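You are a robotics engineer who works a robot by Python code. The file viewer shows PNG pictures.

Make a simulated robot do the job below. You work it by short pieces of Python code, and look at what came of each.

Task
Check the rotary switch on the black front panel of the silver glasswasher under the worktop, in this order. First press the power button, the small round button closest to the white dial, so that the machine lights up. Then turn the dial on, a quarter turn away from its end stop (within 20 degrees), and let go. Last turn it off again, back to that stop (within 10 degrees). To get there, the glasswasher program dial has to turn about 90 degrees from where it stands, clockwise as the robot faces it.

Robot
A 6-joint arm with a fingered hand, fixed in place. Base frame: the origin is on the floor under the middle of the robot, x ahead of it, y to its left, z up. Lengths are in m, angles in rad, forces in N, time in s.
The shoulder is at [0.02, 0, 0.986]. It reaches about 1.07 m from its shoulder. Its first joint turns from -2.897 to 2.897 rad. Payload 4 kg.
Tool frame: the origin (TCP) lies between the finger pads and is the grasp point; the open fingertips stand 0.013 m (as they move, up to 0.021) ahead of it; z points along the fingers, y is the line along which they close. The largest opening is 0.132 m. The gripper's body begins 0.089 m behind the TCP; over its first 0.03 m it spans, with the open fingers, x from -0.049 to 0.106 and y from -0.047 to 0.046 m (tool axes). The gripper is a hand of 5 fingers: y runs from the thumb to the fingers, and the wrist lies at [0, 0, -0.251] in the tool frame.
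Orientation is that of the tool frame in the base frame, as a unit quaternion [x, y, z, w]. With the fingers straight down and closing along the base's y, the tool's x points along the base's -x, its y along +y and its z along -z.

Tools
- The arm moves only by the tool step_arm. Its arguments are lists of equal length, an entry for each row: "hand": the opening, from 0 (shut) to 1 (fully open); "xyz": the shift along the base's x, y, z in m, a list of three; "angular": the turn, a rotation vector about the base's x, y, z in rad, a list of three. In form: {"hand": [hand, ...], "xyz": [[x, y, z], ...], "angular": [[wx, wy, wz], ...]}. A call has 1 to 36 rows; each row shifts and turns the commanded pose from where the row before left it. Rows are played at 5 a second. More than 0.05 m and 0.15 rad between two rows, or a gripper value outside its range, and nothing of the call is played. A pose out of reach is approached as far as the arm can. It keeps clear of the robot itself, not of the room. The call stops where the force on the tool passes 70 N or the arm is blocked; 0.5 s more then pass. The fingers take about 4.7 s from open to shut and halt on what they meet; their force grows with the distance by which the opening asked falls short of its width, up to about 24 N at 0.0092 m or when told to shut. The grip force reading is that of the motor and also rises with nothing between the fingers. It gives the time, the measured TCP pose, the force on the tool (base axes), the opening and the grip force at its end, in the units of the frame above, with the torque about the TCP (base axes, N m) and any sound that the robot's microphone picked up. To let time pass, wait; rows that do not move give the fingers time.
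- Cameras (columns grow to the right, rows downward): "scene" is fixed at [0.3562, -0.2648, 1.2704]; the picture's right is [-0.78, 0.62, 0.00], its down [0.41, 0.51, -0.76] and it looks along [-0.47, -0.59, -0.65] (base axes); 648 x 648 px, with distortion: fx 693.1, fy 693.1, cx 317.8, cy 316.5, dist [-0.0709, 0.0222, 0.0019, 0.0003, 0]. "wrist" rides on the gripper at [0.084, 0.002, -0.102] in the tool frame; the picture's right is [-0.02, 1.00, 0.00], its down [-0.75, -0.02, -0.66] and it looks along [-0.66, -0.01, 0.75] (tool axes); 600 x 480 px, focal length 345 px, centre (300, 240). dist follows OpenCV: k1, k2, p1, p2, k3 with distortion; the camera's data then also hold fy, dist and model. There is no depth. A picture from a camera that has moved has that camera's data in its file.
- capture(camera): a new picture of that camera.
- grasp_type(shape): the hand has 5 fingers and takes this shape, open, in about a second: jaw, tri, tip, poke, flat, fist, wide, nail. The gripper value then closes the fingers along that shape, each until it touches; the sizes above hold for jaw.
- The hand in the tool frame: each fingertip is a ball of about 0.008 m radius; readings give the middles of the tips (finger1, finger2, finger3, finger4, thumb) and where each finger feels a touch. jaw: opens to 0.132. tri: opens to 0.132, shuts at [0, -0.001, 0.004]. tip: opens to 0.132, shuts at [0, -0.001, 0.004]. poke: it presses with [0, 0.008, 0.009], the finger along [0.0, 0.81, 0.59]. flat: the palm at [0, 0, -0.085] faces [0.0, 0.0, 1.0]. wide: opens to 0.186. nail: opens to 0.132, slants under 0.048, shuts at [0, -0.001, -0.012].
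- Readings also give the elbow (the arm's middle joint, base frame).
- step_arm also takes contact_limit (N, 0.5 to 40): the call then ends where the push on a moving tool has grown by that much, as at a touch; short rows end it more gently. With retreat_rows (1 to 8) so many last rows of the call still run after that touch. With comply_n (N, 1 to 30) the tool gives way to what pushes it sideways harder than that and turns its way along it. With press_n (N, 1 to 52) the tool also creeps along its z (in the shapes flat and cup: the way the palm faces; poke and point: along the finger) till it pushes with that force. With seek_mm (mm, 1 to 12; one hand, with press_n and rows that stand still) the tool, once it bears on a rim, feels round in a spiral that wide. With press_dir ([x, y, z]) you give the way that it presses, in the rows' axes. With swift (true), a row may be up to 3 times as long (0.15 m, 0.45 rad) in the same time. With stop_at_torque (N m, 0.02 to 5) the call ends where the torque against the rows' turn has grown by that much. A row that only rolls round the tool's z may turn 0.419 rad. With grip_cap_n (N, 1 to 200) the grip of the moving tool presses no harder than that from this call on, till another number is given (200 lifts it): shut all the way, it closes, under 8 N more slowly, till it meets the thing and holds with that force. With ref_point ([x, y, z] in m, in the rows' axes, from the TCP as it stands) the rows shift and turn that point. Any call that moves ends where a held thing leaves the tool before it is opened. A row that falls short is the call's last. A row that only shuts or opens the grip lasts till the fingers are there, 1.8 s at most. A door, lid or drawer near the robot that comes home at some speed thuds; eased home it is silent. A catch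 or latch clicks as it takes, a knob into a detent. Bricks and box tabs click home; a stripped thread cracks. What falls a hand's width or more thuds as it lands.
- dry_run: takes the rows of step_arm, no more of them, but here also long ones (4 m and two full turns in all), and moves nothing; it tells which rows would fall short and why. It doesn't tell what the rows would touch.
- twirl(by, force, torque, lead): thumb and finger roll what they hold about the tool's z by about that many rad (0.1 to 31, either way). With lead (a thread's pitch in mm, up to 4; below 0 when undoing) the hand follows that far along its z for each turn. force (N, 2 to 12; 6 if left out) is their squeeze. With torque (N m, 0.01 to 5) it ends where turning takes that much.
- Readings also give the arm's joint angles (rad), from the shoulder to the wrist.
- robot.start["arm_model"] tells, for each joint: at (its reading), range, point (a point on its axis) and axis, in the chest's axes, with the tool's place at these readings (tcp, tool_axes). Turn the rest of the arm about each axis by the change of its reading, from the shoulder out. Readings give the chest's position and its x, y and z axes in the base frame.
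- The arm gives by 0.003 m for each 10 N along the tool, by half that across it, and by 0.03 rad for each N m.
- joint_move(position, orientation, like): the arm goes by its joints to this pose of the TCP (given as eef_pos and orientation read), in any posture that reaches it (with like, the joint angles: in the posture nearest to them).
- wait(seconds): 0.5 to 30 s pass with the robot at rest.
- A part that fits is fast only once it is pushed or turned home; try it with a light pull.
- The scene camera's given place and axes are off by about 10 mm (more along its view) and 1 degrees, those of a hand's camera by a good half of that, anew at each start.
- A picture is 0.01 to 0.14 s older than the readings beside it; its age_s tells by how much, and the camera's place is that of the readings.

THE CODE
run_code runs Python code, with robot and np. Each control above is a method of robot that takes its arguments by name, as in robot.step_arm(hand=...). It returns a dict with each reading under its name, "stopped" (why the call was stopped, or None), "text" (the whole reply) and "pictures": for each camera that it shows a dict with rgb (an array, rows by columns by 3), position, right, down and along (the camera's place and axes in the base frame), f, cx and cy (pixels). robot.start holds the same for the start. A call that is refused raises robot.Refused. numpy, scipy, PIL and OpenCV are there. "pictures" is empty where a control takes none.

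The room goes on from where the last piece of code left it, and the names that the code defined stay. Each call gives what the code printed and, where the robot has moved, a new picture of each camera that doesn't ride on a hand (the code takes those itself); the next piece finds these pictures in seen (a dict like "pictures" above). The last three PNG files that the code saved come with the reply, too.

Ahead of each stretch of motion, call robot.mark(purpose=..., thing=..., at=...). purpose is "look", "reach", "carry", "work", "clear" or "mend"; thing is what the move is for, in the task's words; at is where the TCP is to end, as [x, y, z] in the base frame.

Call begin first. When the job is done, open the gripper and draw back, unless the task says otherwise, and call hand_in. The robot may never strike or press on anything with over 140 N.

Request:
begin()

```text
The code runs in /workdir/runs/start0.
time_s: 0.0
eef_pos: [-0.0929, -0.4722, 0.7949]
orientation: [-0.001, 1.0, -0.001, 0.0]
ft_force: [-0.9, 0.3, -0.2]
ft_torque: [0.03, -0.01, 0.03]
finger_gap: 0.1316
finger_force: 0.0
shape: jaw
fingertips: [[0.0351, 0.074, 0.0051], [0.0118, 0.0743, 0.004], [-0.0118, 0.074, 0.005], [-0.0356, 0.0735, 0.0047], [-0.0003, -0.0764, 0.0032]]
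joint angles: [1.805, 0.581, 0.0, 2.079, 0.0, 0.482, 2.908]
elbow: [-0.0452, -0.2758, 1.3444]
chest position: [0.0007, -0.0005, 0.9859]
chest axes: [[1.0, -0.0002, 0.0], [0.0002, 1.0, 0.0], [0.0, 0.0, 1.0]]
at 0 s; pictures: scene
```

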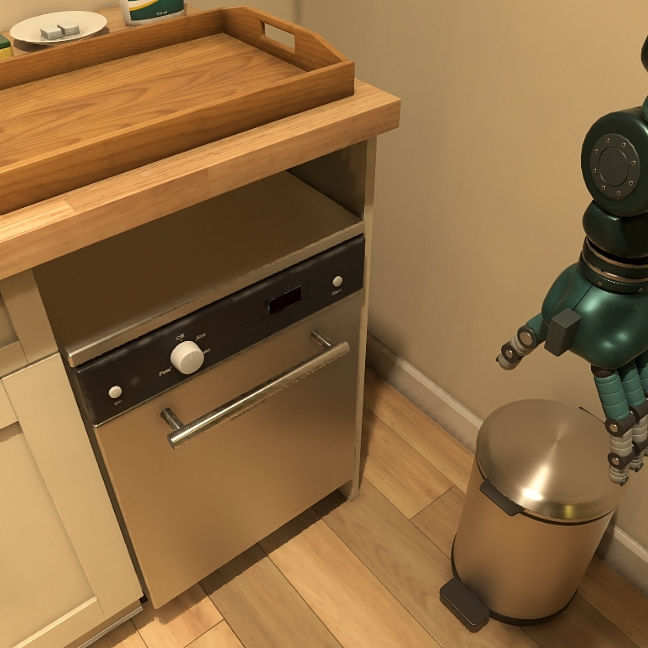

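```python
from PIL import Image
import cv2
s=robot.start
for k,v in s.items():
    if k not in('pictures','text'): print(k,v)
for k,v in s['pictures'].items():
    print(k,{a:b for a,b in v.items() if a!='rgb'})
sc=robot.capture(camera='scene')['pictures']['scene']
w=robot.capture(camera='wrist')['pictures']['wrist']
print({a:b for a,b in w.items() if a!='rgb'})
Image.fromarray(w['rgb']).save('w0.png')
Image.fromarray(sc['rgb']).crop((60,220,380,480)).resize((1280,1040),Image.LANCZOS).save('s0.png')
```

```text
stopped None
time_s 0.0
eef_pos [-0.0929, -0.4722, 0.7949]
orientation [-0.001, 1.0, -0.001, 0.0]
ft_force [-0.9, 0.3, -0.2]
ft_torque [0.03, -0.01, 0.03]
finger_gap 0.1316
finger_force 0.0
shape jaw
fingertips [[0.0351, 0.074, 0.0051], [0.0118, 0.0743, 0.004], [-0.0118, 0.074, 0.005], [-0.0356, 0.0735, 0.0047], [-0.0003, -0.0764, 0.0032]]
joint angles [1.805, 0.581, 0.0, 2.079, 0.0, 0.482, 2.908]
elbow [-0.0452, -0.2758, 1.3444]
chest position [0.0007, -0.0005, 0.9859]
chest axes [[1.0, -0.0002, 0.0], [0.0002, 1.0, 0.0], [0.0, 0.0, 1.0]]
arm_model {'at': [1.8045, 0.58119, 0.0, 2.07939, 0.00035, 0.48136, 2.90737], 'range': [[-2.86234, 2.86234], [-1.46608, 2.05949], [0.0, 0.0], [0.03491, 2.56563], [-1.46608, 1.46608], [-2.00713, 2.00713], [-3.00197, 3.00197]], 'point': [[0.02, 0.0, -0.1761], [0.02, 0.0, 0.0], [0.0027, -0.0729, 0.114], [-0.0456, -0.2757, 0.3579], [-0.0832, -0.4335, 0.1343], [-0.0922, -0.4713, 0.0598], [-0.0922, -0.4713, -0.0102]], 'axis': [[0.0, 0.0, -1.0], [0.9728, -0.2316, 0.0], [0.0, 0.0, 0.0], [0.9728, -0.2316, 0.0], [0.2053, 0.8625, -0.4626], [0.9728, -0.2317, -0.0003], [-0.0002, 0.0005, -1.0]], 'slides': [False, False, False, False, False, False, False], 'tcp': [-0.0923, -0.4712, -0.1915], 'tool_axes': [[-1.0, -0.0003, 0.0002], [-0.0003, 1.0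, 0.0005], [-0.0002, 0.0005, -1.0]]}
scene {'position': array([ 0.3562, -0.2648,  1.2704]), 'right': array([-0.7832,  0.6218,  0.    ]), 'down': array([ 0.406 ,  0.5113, -0.7574]), 'along': array([-0.471 , -0.5932, -0.6529]), 'f': 693.1, 'cx': 317.8, 'cy': 316.5, 'fy': 693.1, 'dist': array([-0.0709,  0.0222,  0.0019,  0.0003,  0.    ]), 'model': 'radial', 'age_s': 0.028}
wrist {'position': array([-0.1768, -0.471 ,  0.8936]), 'right': array([0.0194, 0.9998, 0.0015]), 'down': array([ 0.7527, -0.0156,  0.6583]), 'along': array([ 0.6582, -0.0116, -0.7528]), 'f': 345.0, 'cx': 300.0, 'cy': 240.0, 'age_s': 0.045}
{'position': array([-0.1768, -0.471 ,  0.8936]), 'right': array([0.0194, 0.9998, 0.0015]), 'down': array([ 0.7527, -0.0156,  0.6583]), 'along': array([ 0.6582, -0.0116, -0.7528]), 'f': 345.0, 'cx': 300.0, 'cy': 240.0, 'age_s': 0.045}
at 0 s; pictures: w0.png, s0.png
```

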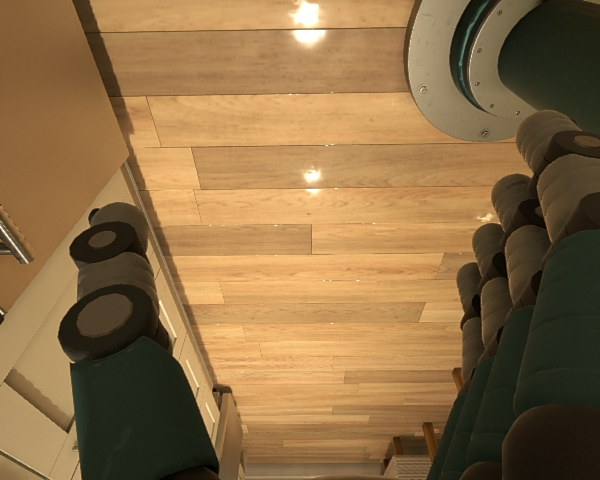

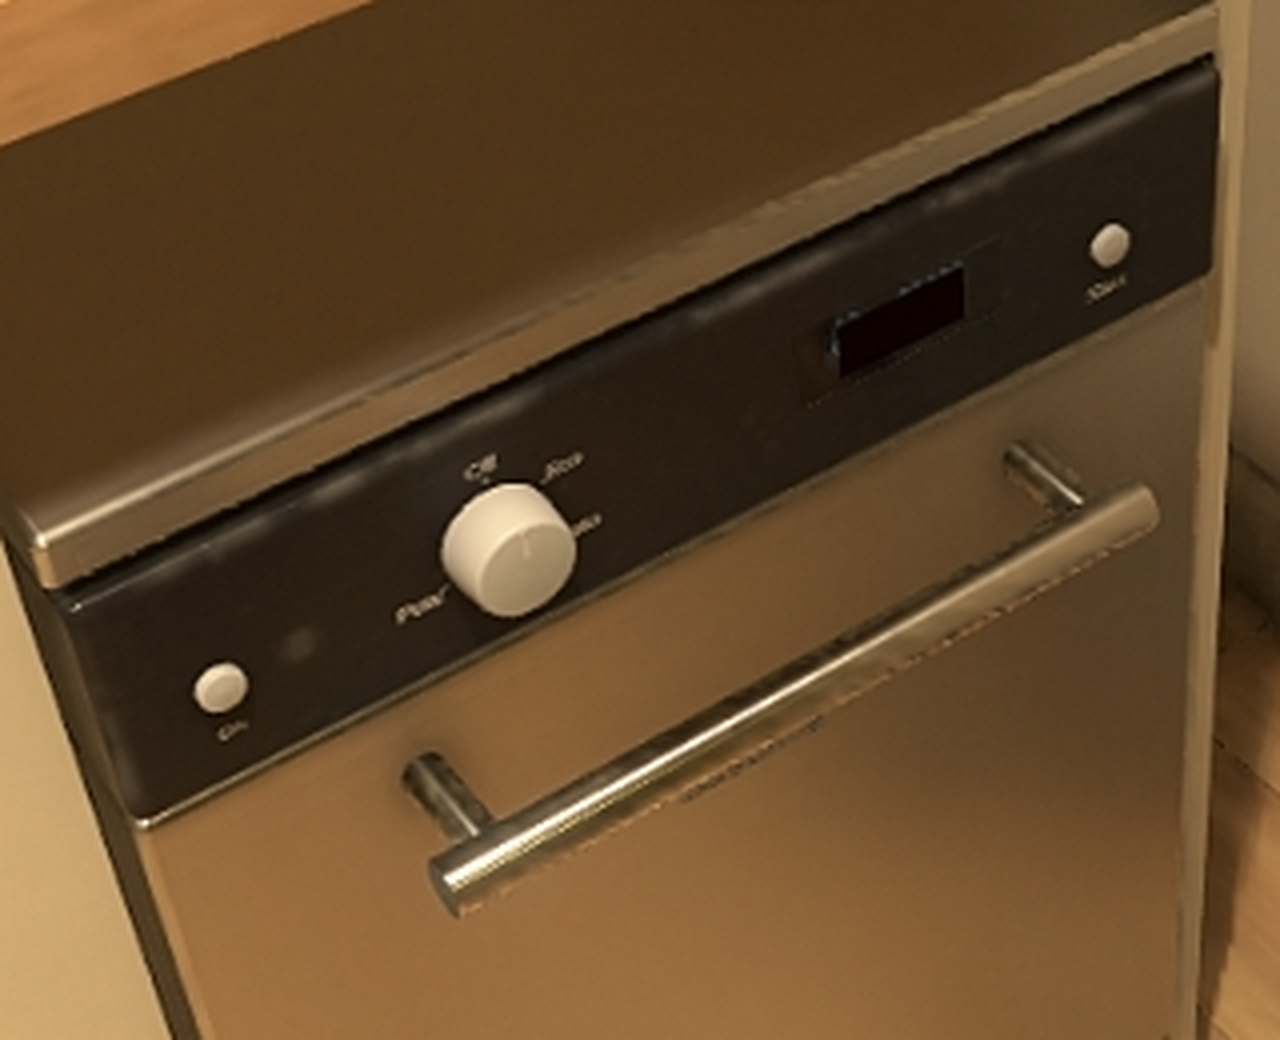

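```python
def ray(c,u,v):
    if 'dist' in c:
        K=np.array([[c['f'],0,c['cx']],[0,c.get('fy',c['f']),c['cy']],[0,0,1]])
        x,y=cv2.undistortPoints(np.array([[[u,v]]],float),K,np.array(c['dist']))[0,0]
    else: x,y=(u-c['cx'])/c['f'],(v-c['cy'])/c['f']
    d=np.array(c['along'])+x*np.array(c['right'])+y*np.array(c['down'])
    return np.array(c['position']),d/np.linalg.norm(d)
def proj(c,P):
    d=np.array(P)-c['position']; p=np.array([d@c['right'],d@c['down'],d@c['along']])
    K=np.array([[c['f'],0,c['cx']],[0,c.get('fy',c['f']),c['cy']],[0,0,1]])
    return cv2.projectPoints(p[None],np.zeros(3),np.zeros(3),K,np.array(c.get('dist',np.zeros(5)),float))[0][0,0]
def tri(*rs):
    A=np.zeros((3,3));b=np.zeros(3)
    for o,d in rs:
        M=np.eye(3)-np.outer(d,d);A+=M;b+=M@o
    P=np.linalg.solve(A,b)
    return P,[np.linalg.norm(np.cross(P-o,d)) for o,d in rs]
def hit(r,n,p):
    o,d=r;n=np.array(n,float);return o+d*((np.array(p)-o)@n)/(d@n)
np.set_printoptions(precision=4,suppress=True)
print('door corner',tri(ray(sc,155,608),ray(w,128,156)))
print('handle end',tri(ray(sc,172,441),ray(w,26,259)))
print('floor',hit(ray(sc,352,500),[0,0,1],[0,0,0]))
def crop(c,box,s,name):
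    im=Image.fromarray(c['rgb']).crop(box); im.resize((im.width*s,im.height*s),Image.BICUBIC).save(name)
crop(w,(0,120,200,340),5,'a.png')
crop(sc,(60,380,400,648),3,'b.png')
crop(sc,(90,320,230,460),8,'c.png')
# direction of horizontal edges
for a,b in [((96,426),(362,289)),((76,369),(364,235)),((172,438),(347,346)),((0,243),(400,99)),((155,608),(352,477))]:
    p=hit(ray(sc,*a),[0,0,1],[0,0,0.7]);q=hit(ray(sc,*b),[0,0,1],[0,0,0.7]);d=p-q
    print(p,q,np.degrees(np.arctan2(d[1],d[0])))
```

```text
door corner (array([ 0.2227, -0.8986,  0.1056]), [np.float64(0.007800789538697612), np.float64(0.007800789538697661)])
handle end (array([ 0.1439, -0.8442,  0.555 ]), [np.float64(0.004994701415897609), np.float64(0.004994701415897526)])
floor [-0.2416 -0.8993  0.    ]
[ 0.2429 -0.7903  0.7   ] [-0.1357 -0.7903  0.7   ] -0.0013492861253880147
[ 0.2242 -0.8854  0.7   ] [-0.2218 -0.884   0.7   ] -0.17351469971175448
[ 0.1864 -0.7253  0.7   ] [-0.049  -0.7187  0.7   ] -1.5867253672927073
[ 0.2063 -1.2021  0.7   ] [-0.6016 -1.2053  0.7   ] 0.22776236544082126
[ 0.2911 -0.5709  0.7   ] [ 0.0702 -0.5702  0.7   ] -0.16630774487009026
at 0 s; pictures: a.png, b.png, c.png
```

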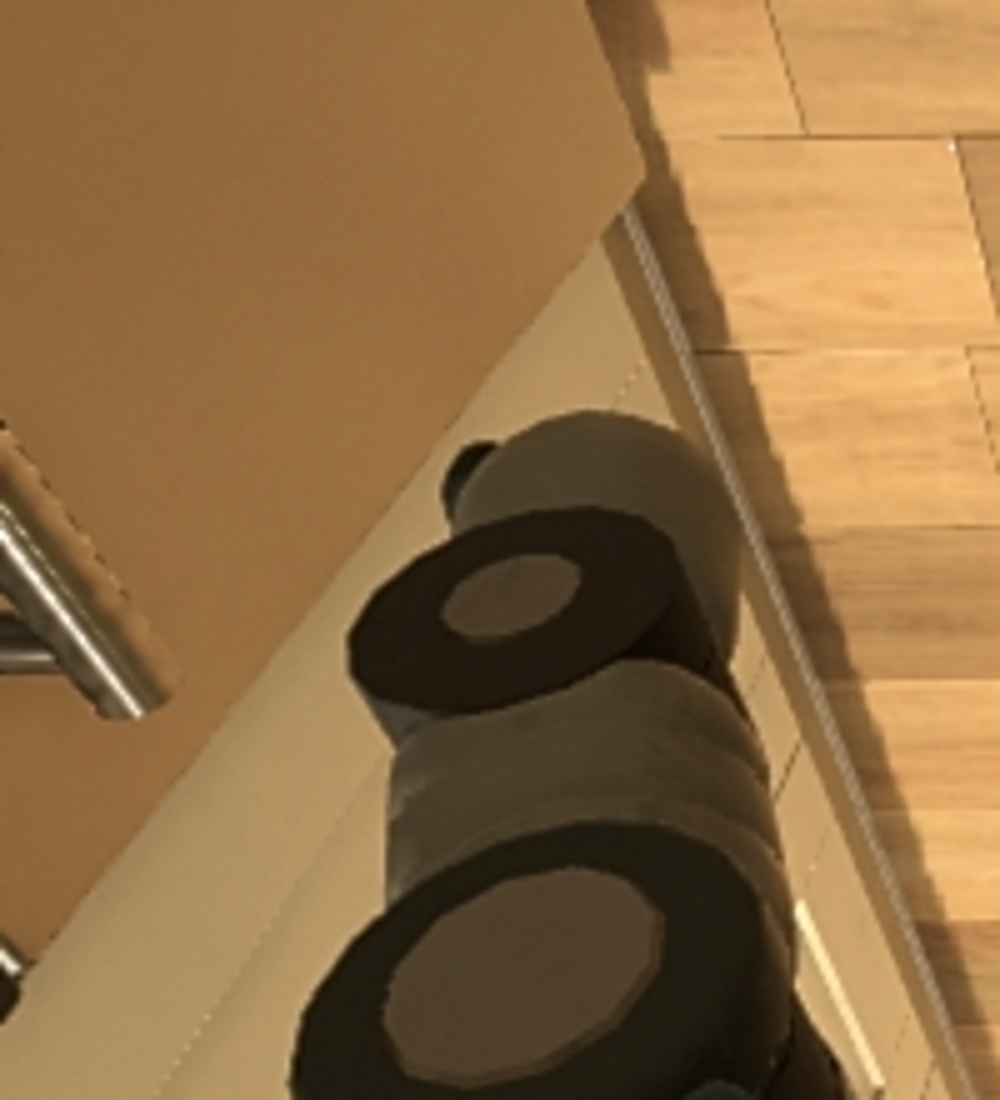

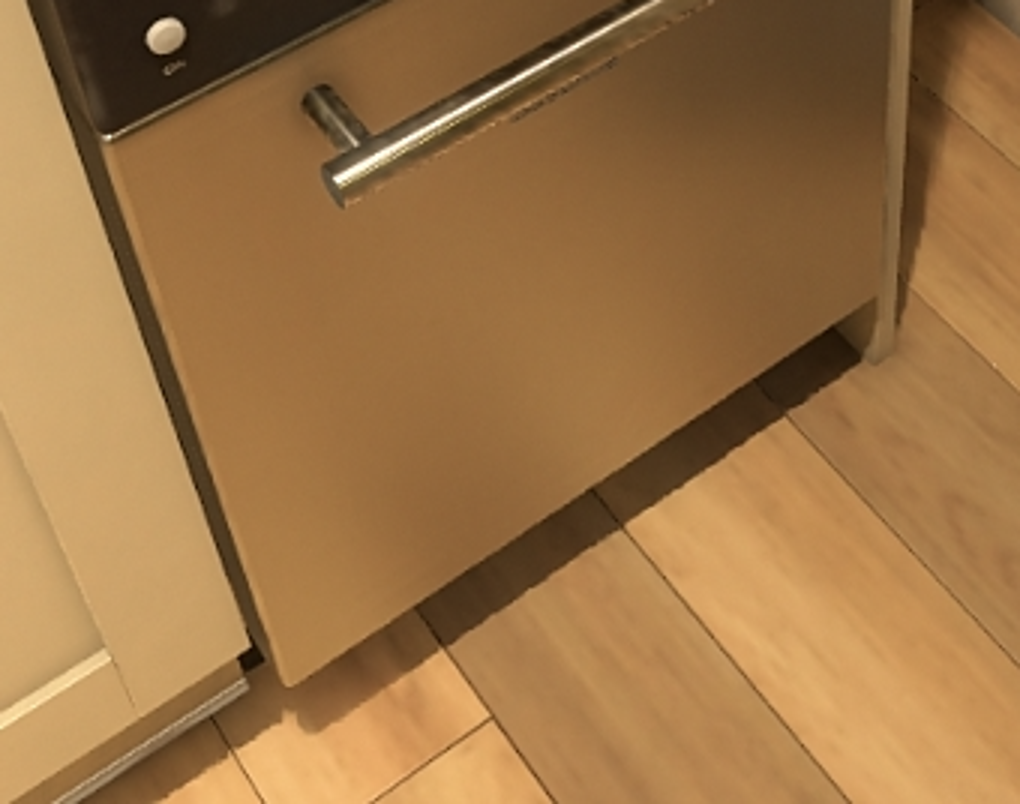

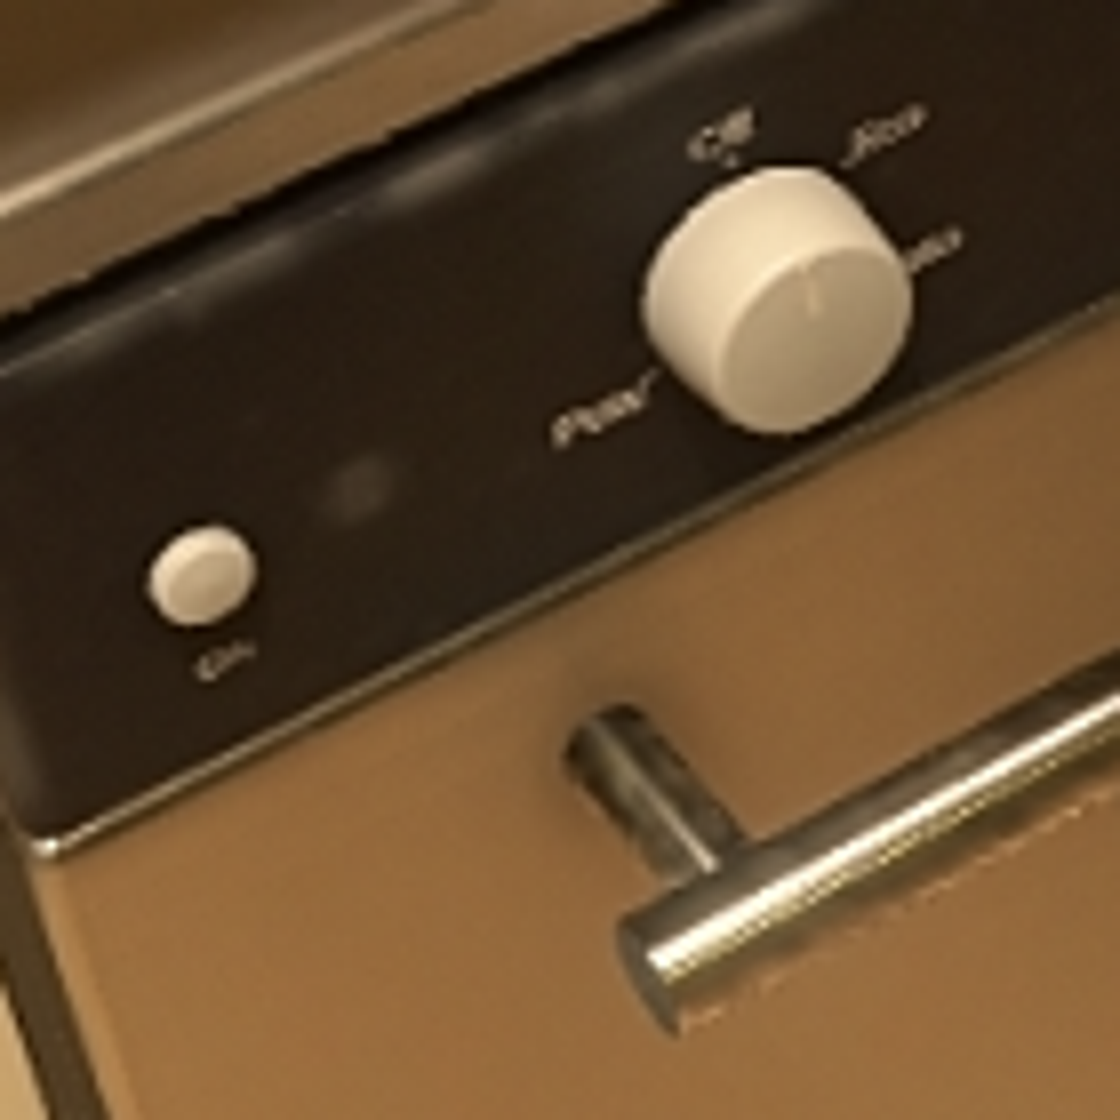

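```python
Y=-0.895
def onY(u,v,y,c=None): return hit(ray(c or sc,u,v),[0,1,0],[0,y,0])
cc=lambda x,y:(90+x/8-0.5,320+y/8-0.5)
print('button',onY(*cc(208,583),Y+0.004))
print('btn w',onY(*cc(163,600),Y+0.004),onY(*cc(254,565),Y+0.004))
for h in (0.02,0.025,0.03): print('dial face',h,onY(*cc(813,340),Y+h),onY(*cc(718,370),Y+h),onY(*cc(910,305),Y+h))
print('off tick',onY(*cc(729,160),Y))
print('handle post',onY(*cc(603,742),Y))
print('handle end',onY(*cc(648,975),Y+0.045))
print('panel BL',onY(96,426,Y),'TL',onY(76,369,Y),'TR',onY(364,235,Y),'BR',onY(362,289,Y))
print('side panel top',onY(372,139,Y))
for y in(Y+.02,Y+.04):print('worktop',onY(400,99,y),onY(399,126,y))
from scipy.spatial.transform import Rotation as R
from scipy.optimize import least_squares
am=s['arm_model']; chest=np.array(s['chest position'])
def fk(q):
    Rm=np.eye(3);t=np.zeros(3);pts=[]
    for i in range(7):
        p=np.array(am['point'][i]);a=np.array(am['axis'][i])
        pts.append(Rm@p+t+chest)
        if np.linalg.norm(a)<.5: continue
        Ri=R.from_rotvec(a/np.linalg.norm(a)*(q[i]-am['at'][i])).as_matrix()
        t=t+Rm@(p-Ri@p);Rm=Rm@Ri
    return Rm@np.array(am['tcp'])+t+chest,Rm@np.array(am['tool_axes']).T,np.array(pts)
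print(fk(am['at']))
```

```text
button [ 0.1855 -0.891   0.6298]
btn w [ 0.193  -0.891   0.6309] [ 0.1776 -0.891   0.6288]
dial face 0.02 [ 0.0837 -0.875   0.6338] [ 0.101  -0.875   0.6375] [ 0.0655 -0.875   0.6308]
dial face 0.025 [ 0.0859 -0.87    0.639 ] [ 0.1031 -0.87    0.6427] [ 0.0679 -0.87    0.636 ]
dial face 0.03 [ 0.0881 -0.865   0.6442] [ 0.1051 -0.865   0.6479] [ 0.0703 -0.865   0.6413]
off tick [ 0.0841 -0.895   0.6597]
handle post [ 0.126  -0.895   0.5469]
handle end [ 0.1435 -0.85    0.5407]
panel BL [ 0.2203 -0.895   0.5864] TL [ 0.2222 -0.895   0.6912] TR [-0.232  -0.895   0.6899] BR [-0.2337 -0.895   0.5864]
side panel top [-0.2378 -0.895   0.8438]
worktop [-0.2652 -0.875   0.9003] [-0.2673 -0.875   0.8617]
worktop [-0.2449 -0.855   0.9125] [-0.2468 -0.855   0.8751]
(array([-0.0916, -0.4717,  0.7944]), array([[-1.    , -0.0003, -0.0002],
       [-0.0003,  1.    ,  0.0005],
       [ 0.0002,  0.0005, -1.    ]]), array([[ 0.0207, -0.0005,  0.8098],
       [ 0.0207, -0.0005,  0.9859],
       [ 0.0034, -0.0734,  1.0999],
       [-0.0449, -0.2762,  1.3438],
       [-0.0825, -0.434 ,  1.1202],
       [-0.0915, -0.4718,  1.0457],
       [-0.0915, -0.4718,  0.9757]]))
at 0 s; pictures: none, as the robot has not moved
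```

```python
robot.mark(purpose='reach',thing='power button',at=[0.185,-0.84,0.63])
r=robot.grasp_type(shape='poke');print(r['text'])
sc1=robot.capture(camera='scene')['pictures']['scene']
w1=robot.capture(camera='wrist')['pictures']['wrist']
Image.fromarray(w1['rgb']).save('w1.png')
crop(sc1,(448,250,648,520),4,'s1.png')
```

```text
time_s: 1.6
eef_pos: [-0.0927, -0.4723, 0.795]
orientation: [-0.001, 1.0, -0.001, 0.0]
ft_force: [0.2, -0.5, 1.0]
ft_torque: [0.0, 0.02, -0.01]
finger_gap: 0.0
finger_force: 0.0
shape: poke
fingertips: [[0.0344, 0.0095, -0.0324], [0.0122, 0.0223, -0.0136], [-0.012, 0.0221, -0.0145], [-0.0352, 0.0086, -0.032], [-0.0001, 0.0238, -0.0137]]
joint angles: [1.805, 0.581, 0.0, 2.079, 0.0, 0.482, 2.908]
elbow: [-0.0452, -0.2758, 1.3444]
chest position: [0.0007, -0.0005, 0.9859]
chest axes: [[1.0, 0.0, 0.0], [0.0, 1.0, 0.0], [0.0, 0.0, 1.0]]
at 2 s; pictures: scene, w1.png, s1.png
```

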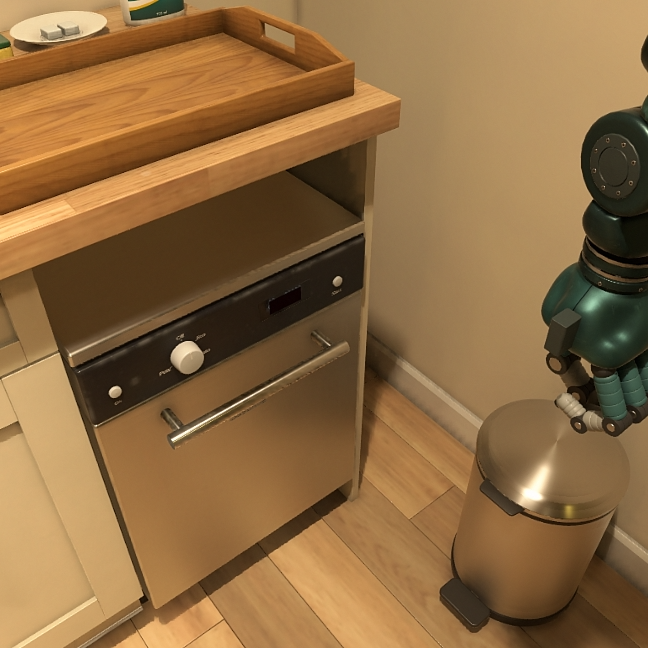

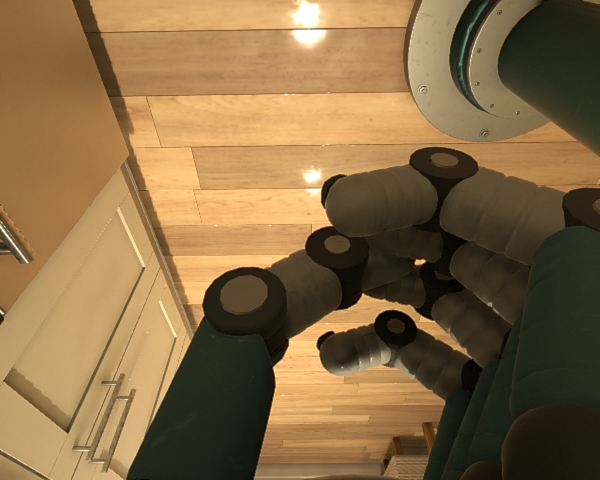

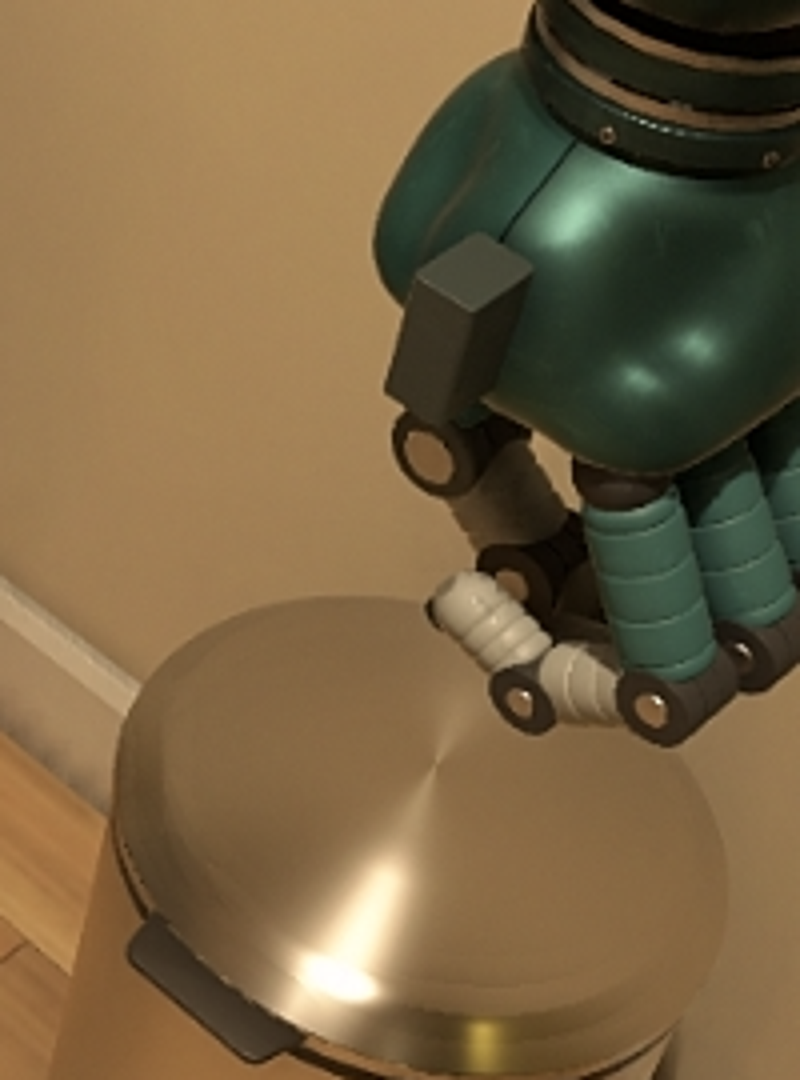

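```python
r=robot.capture(camera='wrist');print(r['text'])
w1=r['pictures']['wrist']
crop(w1,(150,100,600,480),2,'w1.png')
for p in [[0.0344, 0.0095, -0.0324], [0.0122, 0.0223, -0.0136], [-0.012, 0.0221, -0.0145], [-0.0352, 0.0086, -0.032], [-0.0001, 0.0238, -0.0137],[0,0.008,0.009]]:
    print(p,proj(w1,np.array(s['eef_pos'])+R.from_quat(s['orientation']).apply(p)))
print([m for m in dir(robot) if not m.startswith('_')])
```

```text
taken
[0.0344, 0.0095, -0.0324] [338.2836 212.0279]
[0.0122, 0.0223, -0.0136] [369.4363 231.9841]
[-0.012, 0.0221, -0.0145] [361.9066 284.3434]
[-0.0352, 0.0086, -0.032] [326.0691 362.018 ]
[-0.0001, 0.0238, -0.0137] [369.8673 259.4681]
[0, 0.008, 0.009] [320.8418 219.7031]
['Refused', 'start']
at 2 s; pictures: w1.png
```

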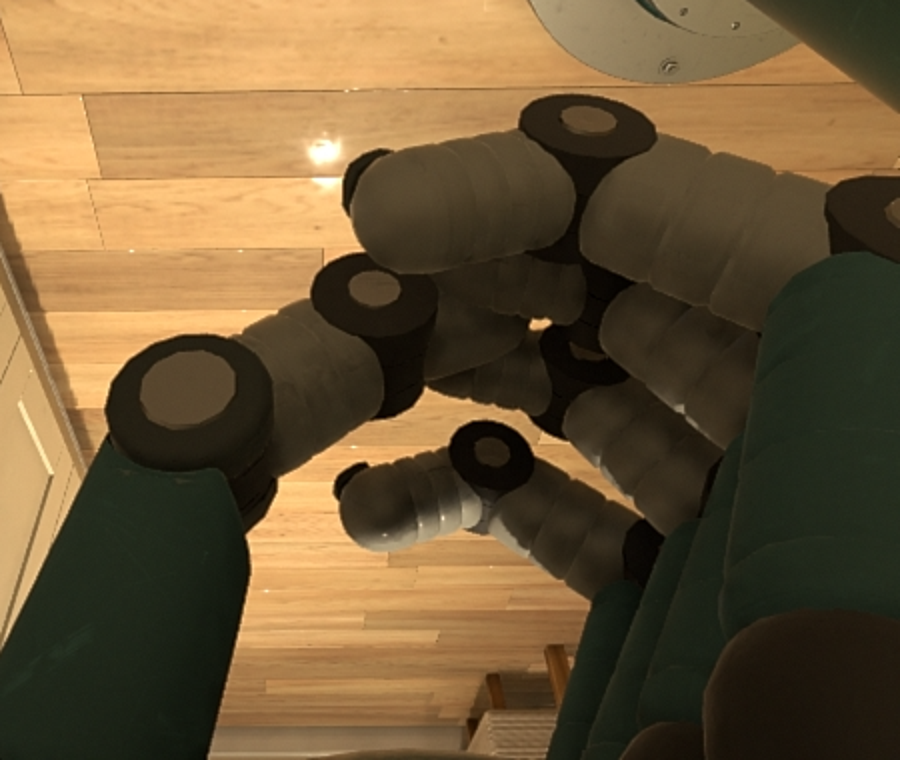

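```python
robot.mark(purpose='mend',thing='hand shape for the power button',at=[-0.093,-0.472,0.795])
r=robot.grasp_type(shape='tip');print(r['text'])
w1=robot.capture(camera='wrist')['pictures']['wrist']
Image.fromarray(w1['rgb']).save('w1.png')
```

```text
time_s: 2.5
eef_pos: [-0.0927, -0.4722, 0.7948]
orientation: [-0.001, 1.0, -0.001, 0.0]
ft_force: [-0.5, 0.4, -0.3]
ft_torque: [0.01, -0.01, -0.05]
finger_gap: 0.132
finger_force: 0.1
shape: tip
fingertips: [[0.0347, 0.1002, -0.0106], [0.0122, 0.0774, 0.0052], [-0.0115, 0.0779, 0.0052], [-0.0347, 0.0995, -0.0099], [-0.0001, -0.0685, 0.0066]]
joint angles: [1.805, 0.581, 0.0, 2.079, 0.0, 0.482, 2.908]
elbow: [-0.0452, -0.2758, 1.3444]
chest position: [0.0007, -0.0005, 0.9859]
chest axes: [[1.0, 0.0, 0.0], [0.0, 1.0, 0.0], [0.0, 0.0, 1.0]]
at 2 s; pictures: scene, w1.png
```

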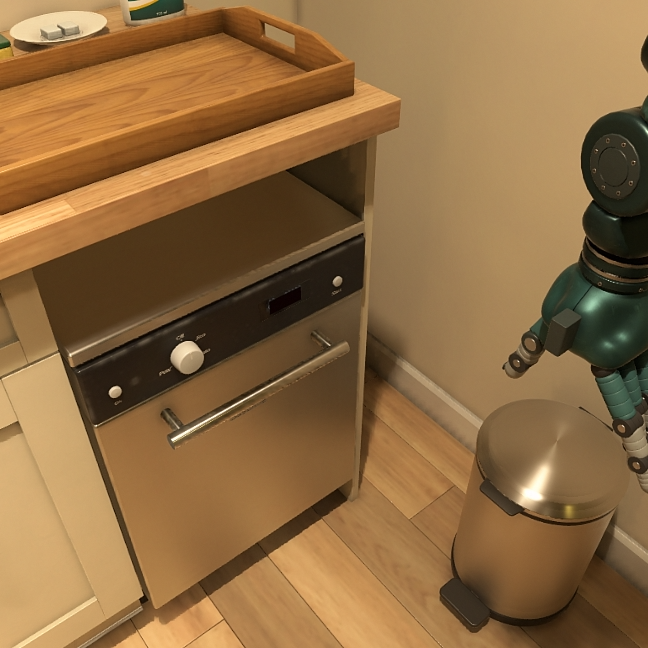

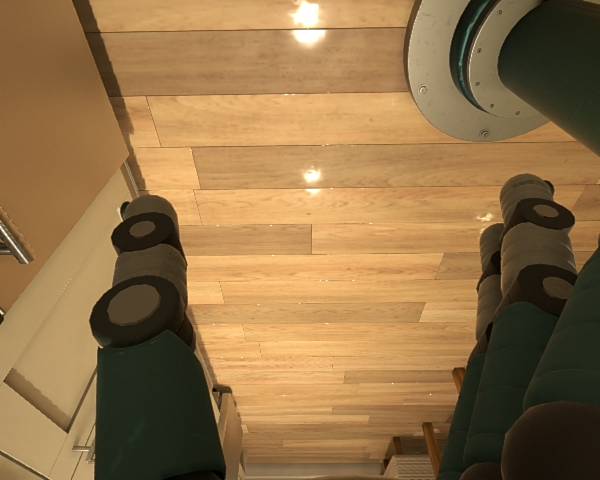

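```python
rng=np.array(am['range']); idx=[0,1,3,4,5,6]
def ik(p,Rm,q0):
    def f(x):
        q=np.zeros(7);q[idx]=x;P,M,_=fk(q)
        return np.r_[(P-p)*3,R.from_matrix(M@Rm.T).as_rotvec()]
    o=least_squares(f,np.array(q0,float)[idx],bounds=(rng[idx,0],rng[idx,1]))
    q=np.zeros(7);q[idx]=o.x;return q,o.cost
R0=np.array([[1,0,0],[0,0,1],[0,-1,0]],float).T   # x=+X,y=+Z,z=-Y
print(np.linalg.det(R0))
Rp=R.from_rotvec([-np.radians(6),0,0]).as_matrix()@R0
print(Rp)
HP=0.6
thumb=np.array([0,-0.05,0.003])
btn=np.array([0.185,-0.891,0.634])
p1=btn+[0,0.11,0]-Rp@thumb
q0=np.array(r['joint angles'])
q1,c=ik(p1,Rp,[1.3,1.2,0,1.3,0,-1.0,0]);print(p1,q1,c)
def rows_from(poses,p,Rm):
    xyz=[];ang=[]
    for P,M in poses:
        xyz.append((P-p).tolist());ang.append(R.from_matrix(M@Rm.T).as_rotvec().tolist());p,Rm=P,M
    return xyz,ang
def prof(n,k=3):
    v=np.minimum(1,np.minimum(np.arange(1,n+1),np.arange(n,0,-1))/(k+1));return np.cumsum(v)/v.sum()
N=26
poses=[]
for t in prof(N):
    q=q0+(q1-q0)*t
    u=np.clip((t-0.35)/0.65,0,1);q[4]=q1[4]*u*u*(3-2*u)
    P,M,pts=fk(q);poses.append((P,M));print(round(t,2),P,q)
pc=np.array(r['eef_pos']);Rc=R.from_quat(r['orientation']).as_matrix()
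xyz,ang=rows_from(poses,pc,Rc)
print(np.linalg.norm(xyz,axis=1).max(),np.linalg.norm(ang,axis=1).max())
hand=np.linspace(1,HP,N+1)[1:].tolist()
print(robot.dry_run(hand=hand,xyz=xyz,angular=ang)['text'])
```

```text
1.0
[[ 1.      0.      0.    ]
 [ 0.      0.1045 -0.9945]
 [ 0.      0.9945  0.1045]]
[ 0.185  -0.7728  0.6834] [ 1.1132  1.6076  0.      1.3617  1.4578 -1.1127  1.3933] 2.9013412228308512e-24
0.01 [-0.0897 -0.4789  0.7907] [1.7975 0.5922 0.     2.0712 0.     0.4647 2.8915]
0.03 [-0.0852 -0.4931  0.7831] [1.7824 0.6145 0.     2.0556 0.     0.43   2.8586]
0.07 [-0.0776 -0.514   0.7717] [1.7599 0.648  0.     2.0322 0.     0.378  2.8092]
0.11 [-0.066  -0.5411  0.7566] [1.7298 0.6926 0.     2.001  0.     0.3087 2.7434]
0.15 [-0.0528 -0.5671  0.7418] [1.6997 0.7372 0.     1.9698 0.     0.2393 2.6775]
0.2 [-0.038  -0.592   0.7271] [1.6696 0.7819 0.     1.9387 0.     0.17   2.6117]
0.24 [-0.0217 -0.6155  0.7127] [1.6396 0.8265 0.     1.9075 0.     0.1007 2.5458]
0.28 [-0.004  -0.6376  0.6985] [1.6095 0.8711 0.     1.8763 0.     0.0313 2.4799]
0.33 [ 0.015  -0.6581  0.6846] [ 1.5794  0.9158  0.      1.8451  0.     -0.038   2.4141]
0.37 [ 0.0339 -0.677   0.671 ] [ 1.5493  0.9604  0.      1.8139  0.0039 -0.1073  2.3482]
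0.41 [ 0.0437 -0.6945  0.6579] [ 1.5192  1.005   0.      1.7827  0.0385 -0.1767  2.2824]
0.46 [ 0.0445 -0.7112  0.6463] [ 1.4892  1.0497  0.      1.7515  0.1046 -0.246   2.2165]
0.5 [ 0.0386 -0.7271  0.6379] [ 1.4591  1.0943  0.      1.7204  0.1971 -0.3153  2.1507]
0.54 [ 0.0287 -0.7422  0.6341] [ 1.429   1.1389  0.      1.6892  0.3106 -0.3847  2.0848]
0.59 [ 0.0179 -0.7559  0.6359] [ 1.3989  1.1836  0.      1.658   0.4399 -0.454   2.019 ]
0.63 [ 0.0092 -0.7681  0.6434] [ 1.3688  1.2282  0.      1.6268  0.5799 -0.5233  1.9531]
0.67 [ 0.0052 -0.7783  0.6557] [ 1.3388  1.2728  0.      1.5956  0.7252 -0.5927  1.8873]
0.72 [ 0.0081 -0.7862  0.671 ] [ 1.3087  1.3175  0.      1.5644  0.8707 -0.662   1.8214]
0.76 [ 0.0188 -0.7915  0.6867] [ 1.2786  1.3621  0.      1.5332  1.011  -0.7313  1.7555]
0.8 [ 0.0375 -0.794   0.7004] [ 1.2485  1.4067  0.      1.5021  1.1411 -0.8007  1.6897]
0.85 [ 0.0633 -0.7938  0.7093] [ 1.2184  1.4514  0.      1.4709  1.2555 -0.87    1.6238]
0.89 [ 0.0944 -0.791   0.7118] [ 1.1884  1.496   0.      1.4397  1.3491 -0.9393  1.558 ]
0.93 [ 0.1293 -0.7856  0.7065] [ 1.1583  1.5406  0.      1.4085  1.4167 -1.0087  1.4921]
0.97 [ 0.1568 -0.7799  0.6972] [ 1.1357  1.5741  0.      1.3851  1.4471 -1.0607  1.4427]
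0.99 [ 0.1756 -0.7753  0.6885] [ 1.1207  1.5964  0.      1.3695  1.4566 -1.0954  1.4098]
1.0 [ 0.185  -0.7728  0.6834] [ 1.1132  1.6076  0.      1.3617  1.4578 -1.1127  1.3933]
0.035655992276492236 0.21088966803771167
every row is in reach
fingertips at the last pose, as now bent (base frame): [[0.22, -0.751, 0.781], [0.197, -0.768, 0.761], [0.173, -0.768, 0.761], [0.15, -0.751, 0.781], [0.186, -0.786, 0.616]]
at 2 s; pictures: scene
```

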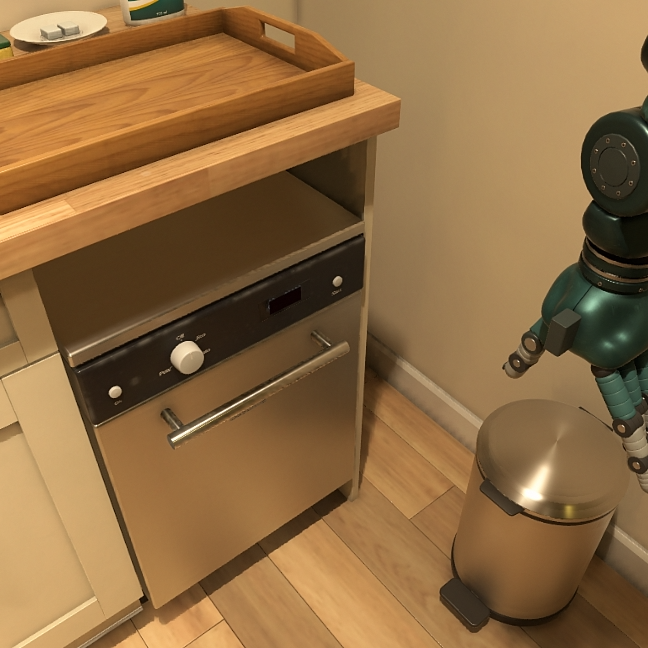

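```python
def ori(yaw,up,roll):
    return R.from_rotvec([0,0,np.radians(yaw)]).as_matrix()@R.from_rotvec([-np.radians(up),0,0]).as_matrix()@R0@R.from_rotvec([0,0,np.radians(roll)]).as_matrix()
qg=[1.4,1.3,0,1.2,0,-1.0,0]
for yaw,up in [(10,6),(10,0),(11,0),(10,-5),(10,-10),(5,0)]:
    M=ori(yaw,up,0)
    for d in (0.11,0.05,0):
        p=btn+[0,0.008,0]-M[:,2]*d-M@thumb
        print(yaw,up,d,p,*ik(p,M,qg))
dial=np.array([0.084,-0.875,0.634])
for yaw,up in [(0,0),(2,0),(0,-3)]:
    M=ori(yaw,up,0)
    for d in (0.1,0.04,-0.005):
        print('dial',yaw,up,d,*ik(dial+[0,d,0],M,qg))
```

```text
10 6 0.11 [ 0.1646 -0.7672  0.6719] [ 1.3953  1.4576  0.      1.5898 -0.0945 -1.5815 -0.0947] 1.4264473988655538e-25
10 6 0.05 [ 0.1749 -0.8259  0.6782] [ 1.3262  1.4973  0.      1.3742  0.4016 -1.3917  0.3884] 9.397991967341356e-29
10 6 0 [ 0.1836 -0.8749  0.6834] [ 1.3736  1.5256  0.      1.1928  0.072  -1.2516  0.0659] 1.692089317916184e-19
10 0 0.11 [ 0.1654 -0.7717  0.684 ] [ 1.4414  1.3892  0.      1.6445 -0.3976 -1.454  -0.3953] 4.0250463625578255e-27
10 0 0.05 [ 0.1758 -0.8308  0.684 ] [ 1.3673  1.4171  0.      1.4433  0.1042 -1.2883  0.1   ] 3.5475852684255065e-31
10 0 0 [ 0.1845 -0.88    0.684 ] [ 1.3772  1.4709  0.      1.2364  0.0454 -1.1363  0.041 ] 2.5705619674965297e-23
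11 0 0.11 [ 0.1634 -0.7721  0.684 ] [ 1.3434  1.384   0.      1.6488  0.3155 -1.4565  0.3135] 3.432028955959674e-26
11 0 0.05 [ 0.1749 -0.831   0.684 ] [ 1.4035  1.4169  0.      1.4436 -0.0888 -1.2887 -0.0854] 5.839104223584843e-19
11 0 0 [ 0.1844 -0.8801  0.684 ] [ 1.3951  1.4709  0.      1.2365 -0.0385 -1.1364 -0.0351] 2.3673908292411842e-23
10 -5 0.11 [ 0.1662 -0.7764  0.6937] [ 1.3471  1.3148  0.      1.6892  0.2163 -1.3407  0.2149] 2.8086376245604917e-28
10 -5 0.05 [ 0.1766 -0.8353  0.6884] [ 1.374   1.3657  0.      1.4717  0.0582 -1.1788  0.0556] 2.088245925791305e-24
10 -5 0 [ 0.1852 -0.8843  0.6841] [ 1.3789  1.4307  0.      1.2573  0.0337 -1.0298  0.0303] 2.802661024076387e-27
10 -10 0.11 [ 0.1672 -0.782   0.7029] [ 1.3689  1.2507  0.      1.712   0.0778 -1.2164  0.0776] 6.954461688801937e-18
10 -10 0.05 [ 0.1774 -0.8401  0.6924] [ 1.3769  1.3195  0.      1.4851  0.0389 -1.059   0.0372] 6.521663817955005e-28
10 -10 0 [ 0.186  -0.8886  0.6838] [ 1.38    1.3956  0.      1.2648  0.0263 -0.915   0.0236] 1.2713981550401584e-16
5 0 0.11 [ 0.1752 -0.7704  0.684 ] [ 1.1727  1.4983  0.      1.5308  1.2351 -1.2409  1.2174] 2.6631169881943654e-19
5 0 0.05 [ 0.1804 -0.8302  0.684 ] [ 1.2473  1.4608  0.      1.3864  0.6928 -1.1955  0.6575] 7.739323561581447e-22
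5 0 0 [ 0.1847 -0.88    0.684 ] [ 1.2964  1.4898  0.      1.2053  0.4133 -1.0892  0.3706] 3.1266607127490155e-18
dial 0 0 0.1 [ 1.5939  1.552   0.      1.5303 -0.8735 -1.5071 -0.872 ] 0.0007958560972891843
dial 0 0 0.04 [ 1.3777  1.5566  0.      1.3168  0.6359 -1.2417  0.6097] 8.816363246326527e-29
dial 0 0 -0.005 [ 1.4239  1.5802  0.      1.1545  0.3579 -1.1396  0.3274] 1.114570906598255e-25
dial 2 0 0.1 [ 1.5839  1.5301  0.      1.5392 -0.7381 -1.4823 -0.7359] 0.00012836665210085195
dial 2 0 0.04 [ 1.4176  1.536   0.      1.3452  0.4326 -1.2854  0.417 ] 3.960604816850713e-30
dial 2 0 -0.005 [ 1.4583  1.5702  0.      1.1712  0.197  -1.1636  0.1811] 6.470320034648276e-30
dial 0 -3 0.1 [ 1.3086  1.5511  0.      1.5057  1.094  -1.2752  1.0896] 1.9844544180519075e-16
dial 0 -3 0.04 [ 1.3908  1.516   0.      1.3617  0.5278 -1.2078  0.5084] 3.8230741282937216e-19
dial 0 -3 -0.005 [ 1.4298  1.5472  0.      1.1915  0.3116 -1.0953  0.2862] 1.8077097244560784e-29
at 2 s; pictures: none, as the robot has not moved
```

```python
HP=0.76
thumb=np.array([0,-0.060,0.003])
Rp=ori(10.5,-10,0)
p1=btn+[0,0.008,0]-Rp[:,2]*0.11-Rp@thumb
q1,c=ik(p1,Rp,qg);print(p1,q1,c)
N=27
poses=[]
for t in prof(N):
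    P,M,pts=fk(q0+(q1-q0)*t);poses.append((P,M))
print(np.array([p for p,_ in poses])[::3])
xyz,ang=rows_from(poses,pc,Rc)
print(np.linalg.norm(xyz,axis=1).max(),np.linalg.norm(ang,axis=1).max())
box=np.array([[x,y,z] for x in(-.051,.051) for y in(-.086,.111) for z in(-.138,.013)])
print('min y',min((P+box@M.T)[:,1].min() for P,M in poses),'min z',min((P+box@M.T)[:,2].min() for P,M in poses))
hand=np.linspace(1,HP,N+1)[1:].tolist()
d=robot.dry_run(hand=hand,xyz=xyz,angular=ang);print(d['text'])
if 'every row is in reach' in d['text'] and np.linalg.norm(ang,axis=1).max()<0.15 and min((P+box@M.T)[:,1].min() for P,M in poses)>-0.835:
    robot.mark(purpose='reach',thing='power button',at=p1.tolist())
    r=robot.step_arm(hand=hand,xyz=xyz,angular=ang);print(r['text'])
    w2=robot.capture(camera='wrist')['pictures']['wrist'];r2=r
    Image.fromarray(w2['rgb']).resize((1200,960),Image.BICUBIC).save('w2.png')
```

```text
[ 0.1666 -0.7838  0.7127] [ 1.3856  1.2307  0.      1.7207  0.0055 -1.2061  0.0054] 2.8037159936940295e-18
[[-0.0909 -0.4773  0.7921]
 [-0.0809 -0.5261  0.7713]
 [-0.0614 -0.588   0.7486]
 [-0.0352 -0.6443  0.7315]
 [-0.0031 -0.6932  0.7197]
 [ 0.0338 -0.7328  0.7126]
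 [ 0.0743 -0.7618  0.7096]
 [ 0.1168 -0.7792  0.7098]
 [ 0.1561 -0.7843  0.7119]]
0.02378796428913348 0.14998222915605958
min y -0.8389924804978902 min z 0.6126085394424916
every row is in reach
fingertips at the last pose, as now bent (base frame): [[0.202, -0.784, 0.812], [0.182, -0.799, 0.788], [0.158, -0.803, 0.788], [0.134, -0.796, 0.812], [0.166, -0.778, 0.644]]
at 2 s; pictures: scene
```

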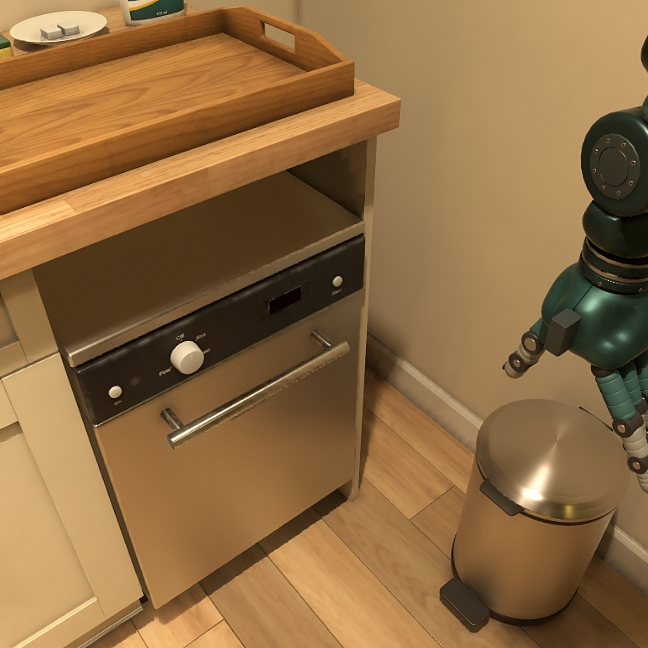

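```python
N=28
poses=[fk(q0+(q1-q0)*t)[:2] for t in prof(N)]
xyz,ang=rows_from(poses,pc,Rc)
hand=np.linspace(1,HP,N+1)[1:].tolist()
robot.mark(purpose='reach',thing='power button',at=p1.tolist())
r=robot.step_arm(hand=hand,xyz=xyz,angular=ang);print(r['text'])
w2=robot.capture(camera='wrist')['pictures']['wrist'];r2=r
Image.fromarray(w2['rgb']).resize((1200,960),Image.BICUBIC).save('w2.png')
```

```text
time_s: 8.7
eef_pos: [0.1682, -0.7844, 0.7129]
orientation: [0.761, 0.068, 0.061, 0.642]
ft_force: [-0.1, 0.1, -0.1]
ft_torque: [0.0, -0.02, -0.01]
finger_gap: 0.0989
finger_force: 0.0
shape: tip
fingertips: [[0.0347, 0.1002, -0.0106], [0.0118, 0.0579, 0.005], [-0.0119, 0.0583, 0.0046], [-0.0347, 0.0995, -0.0099], [0.0005, -0.0602, 0.0028]]
joint angles: [1.381, 1.234, 0.0, 1.716, 0.024, -1.208, 0.028]
elbow: [0.1022, -0.4325, 1.0996]
joints allow a turn about the tool's z of: [2.967, -2.967]
chest position: [0.0007, -0.0005, 0.9859]
chest axes: [[1.0, 0.0, 0.0], [0.0, 1.0, 0.0], [0.0, 0.0, 1.0]]
at 9 s; pictures: scene, w2.png
```

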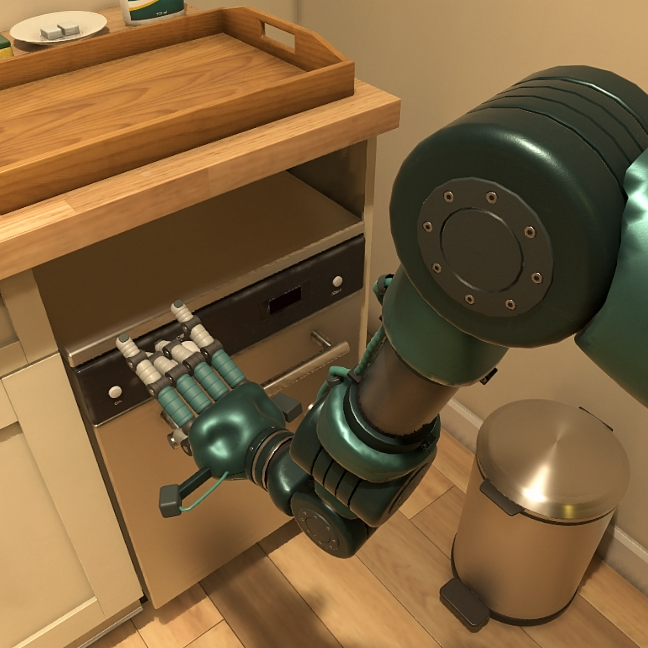

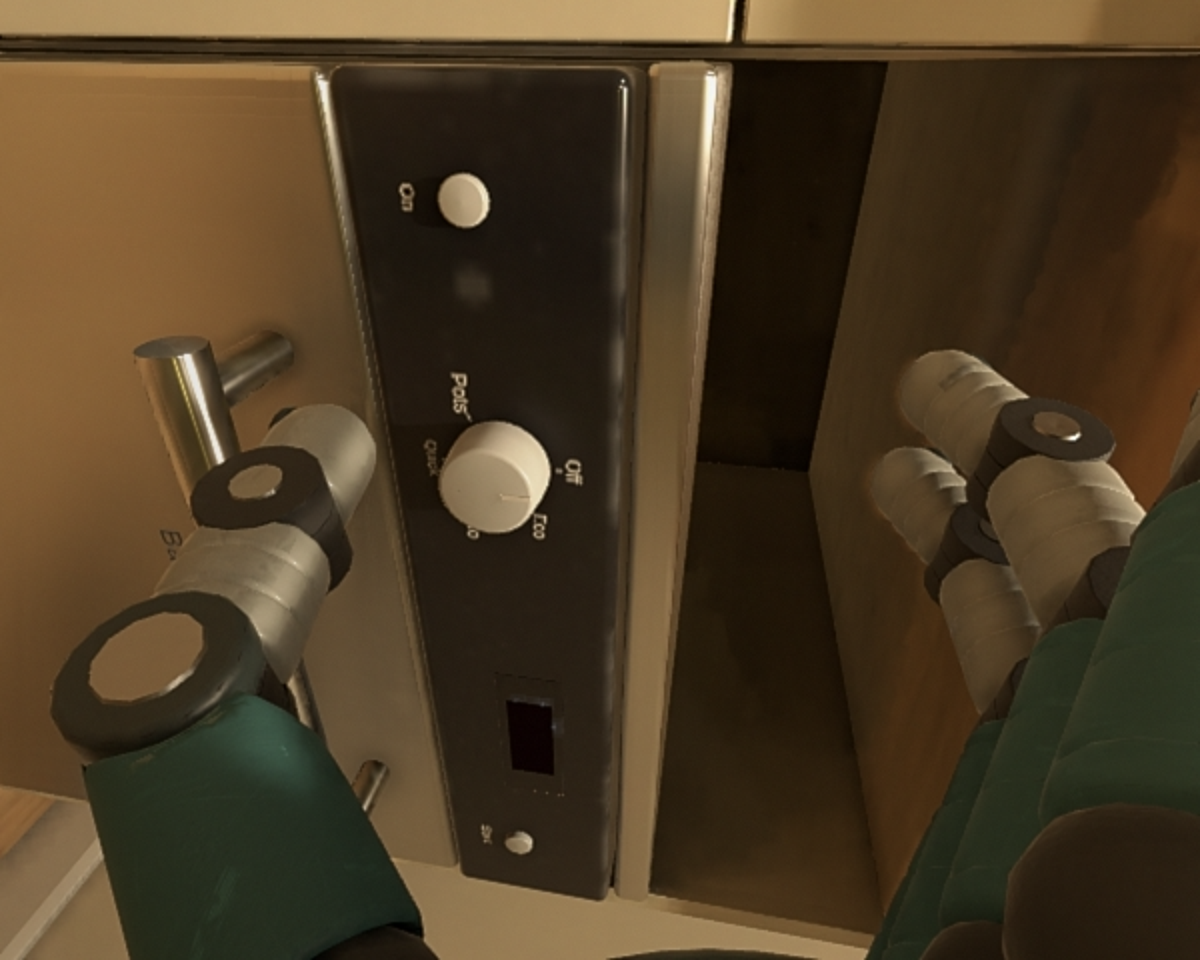

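```python
def pose(r): return np.array(r['eef_pos']),R.from_quat(r['orientation']).as_matrix()
p,M=pose(r2)
print({a:b for a,b in w2.items() if a!='rgb'})
print('cam in tool',M.T@(w2['position']-p),M.T@w2['right'],M.T@w2['along'])
for t in r2['fingertips']: print(t,proj(w2,p+M@t),proj(sc,p+M@t))
sc2=seen['scene']
pairs={'btn':(cc(208,583),(231,100.5)),'dial':(cc(813,340),(243,245)),'tick':(cc(729,160),(279,235)),'start':((338,281.5),(259,422)),'BL':((95.5,425.5),(161,37)),'handle':(cc(648,975),(86,173.5))}
for k,(a,b) in pairs.items(): print(k,tri(ray(sc,*a),ray(w2,*b)))
print(tri(ray(w,26,259),ray(w2,86,173.5)))
crop(w2,(180,60,320,290),5,'a.png')
crop(sc2,(90,280,250,460),6,'b.png')
crop(w2,(80,160,520,320),3,'c.png')
```

```text
{'position': array([ 0.2331, -0.671 ,  0.7308]), 'right': array([ 0.0053, -0.1715,  0.9851]), 'down': array([-0.8589,  0.5039,  0.0924]), 'along': array([-0.5122, -0.8466, -0.1446]), 'f': 345.0, 'cx': 300.0, 'cy': 240.0, 'age_s': 0.02}
cam in tool [ 0.0845  0.0004 -0.1012] [-0.0205  0.9997  0.0018] [-0.6584 -0.0148  0.7525]
[0.0347, 0.1002, -0.0106] [649.8008 158.1675] [111.7188 334.9022]
[0.0118, 0.0579, 0.005] [460.6423 196.3888] [132.8177 351.7805]
[-0.0119, 0.0583, 0.0046] [445.5166 244.9454] [150.7356 340.1513]
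[-0.0347, 0.0995, -0.0099] [540.5689 306.6473] [166.2002 301.6981]
[0.0005, -0.0602, 0.0028] [149.3903 228.6719] [169.6655 428.5529]
btn (array([ 0.198 , -0.8606,  0.6606]), [np.float64(0.0041772642036212344), np.float64(0.004177264203621282)])
dial (array([ 0.0986, -0.8625,  0.6544]), [np.float64(0.009001903582959374), np.float64(0.009001903582959405)])
tick (array([ 0.0976, -0.8837,  0.6763]), [np.float64(0.008185197670419305), np.float64(0.008185197670419296)])
start (array([-0.1745, -0.8972,  0.6368]), [np.float64(0.010200487810949614), np.float64(0.010200487810949274)])
BL (array([ 0.2302, -0.8566,  0.6285]), [np.float64(0.00143276822627225), np.float64(0.0014327682262723776)])
handle (array([ 0.1673, -0.8077,  0.5997]), [np.float64(0.008143121504952593), np.float64(0.008143121504952616)])
(array([ 0.1526, -0.8615,  0.5504]), [np.float64(0.0032431809686016737), np.float64(0.0032431809686015297)])
at 9 s; pictures: a.png, b.png, c.png
```

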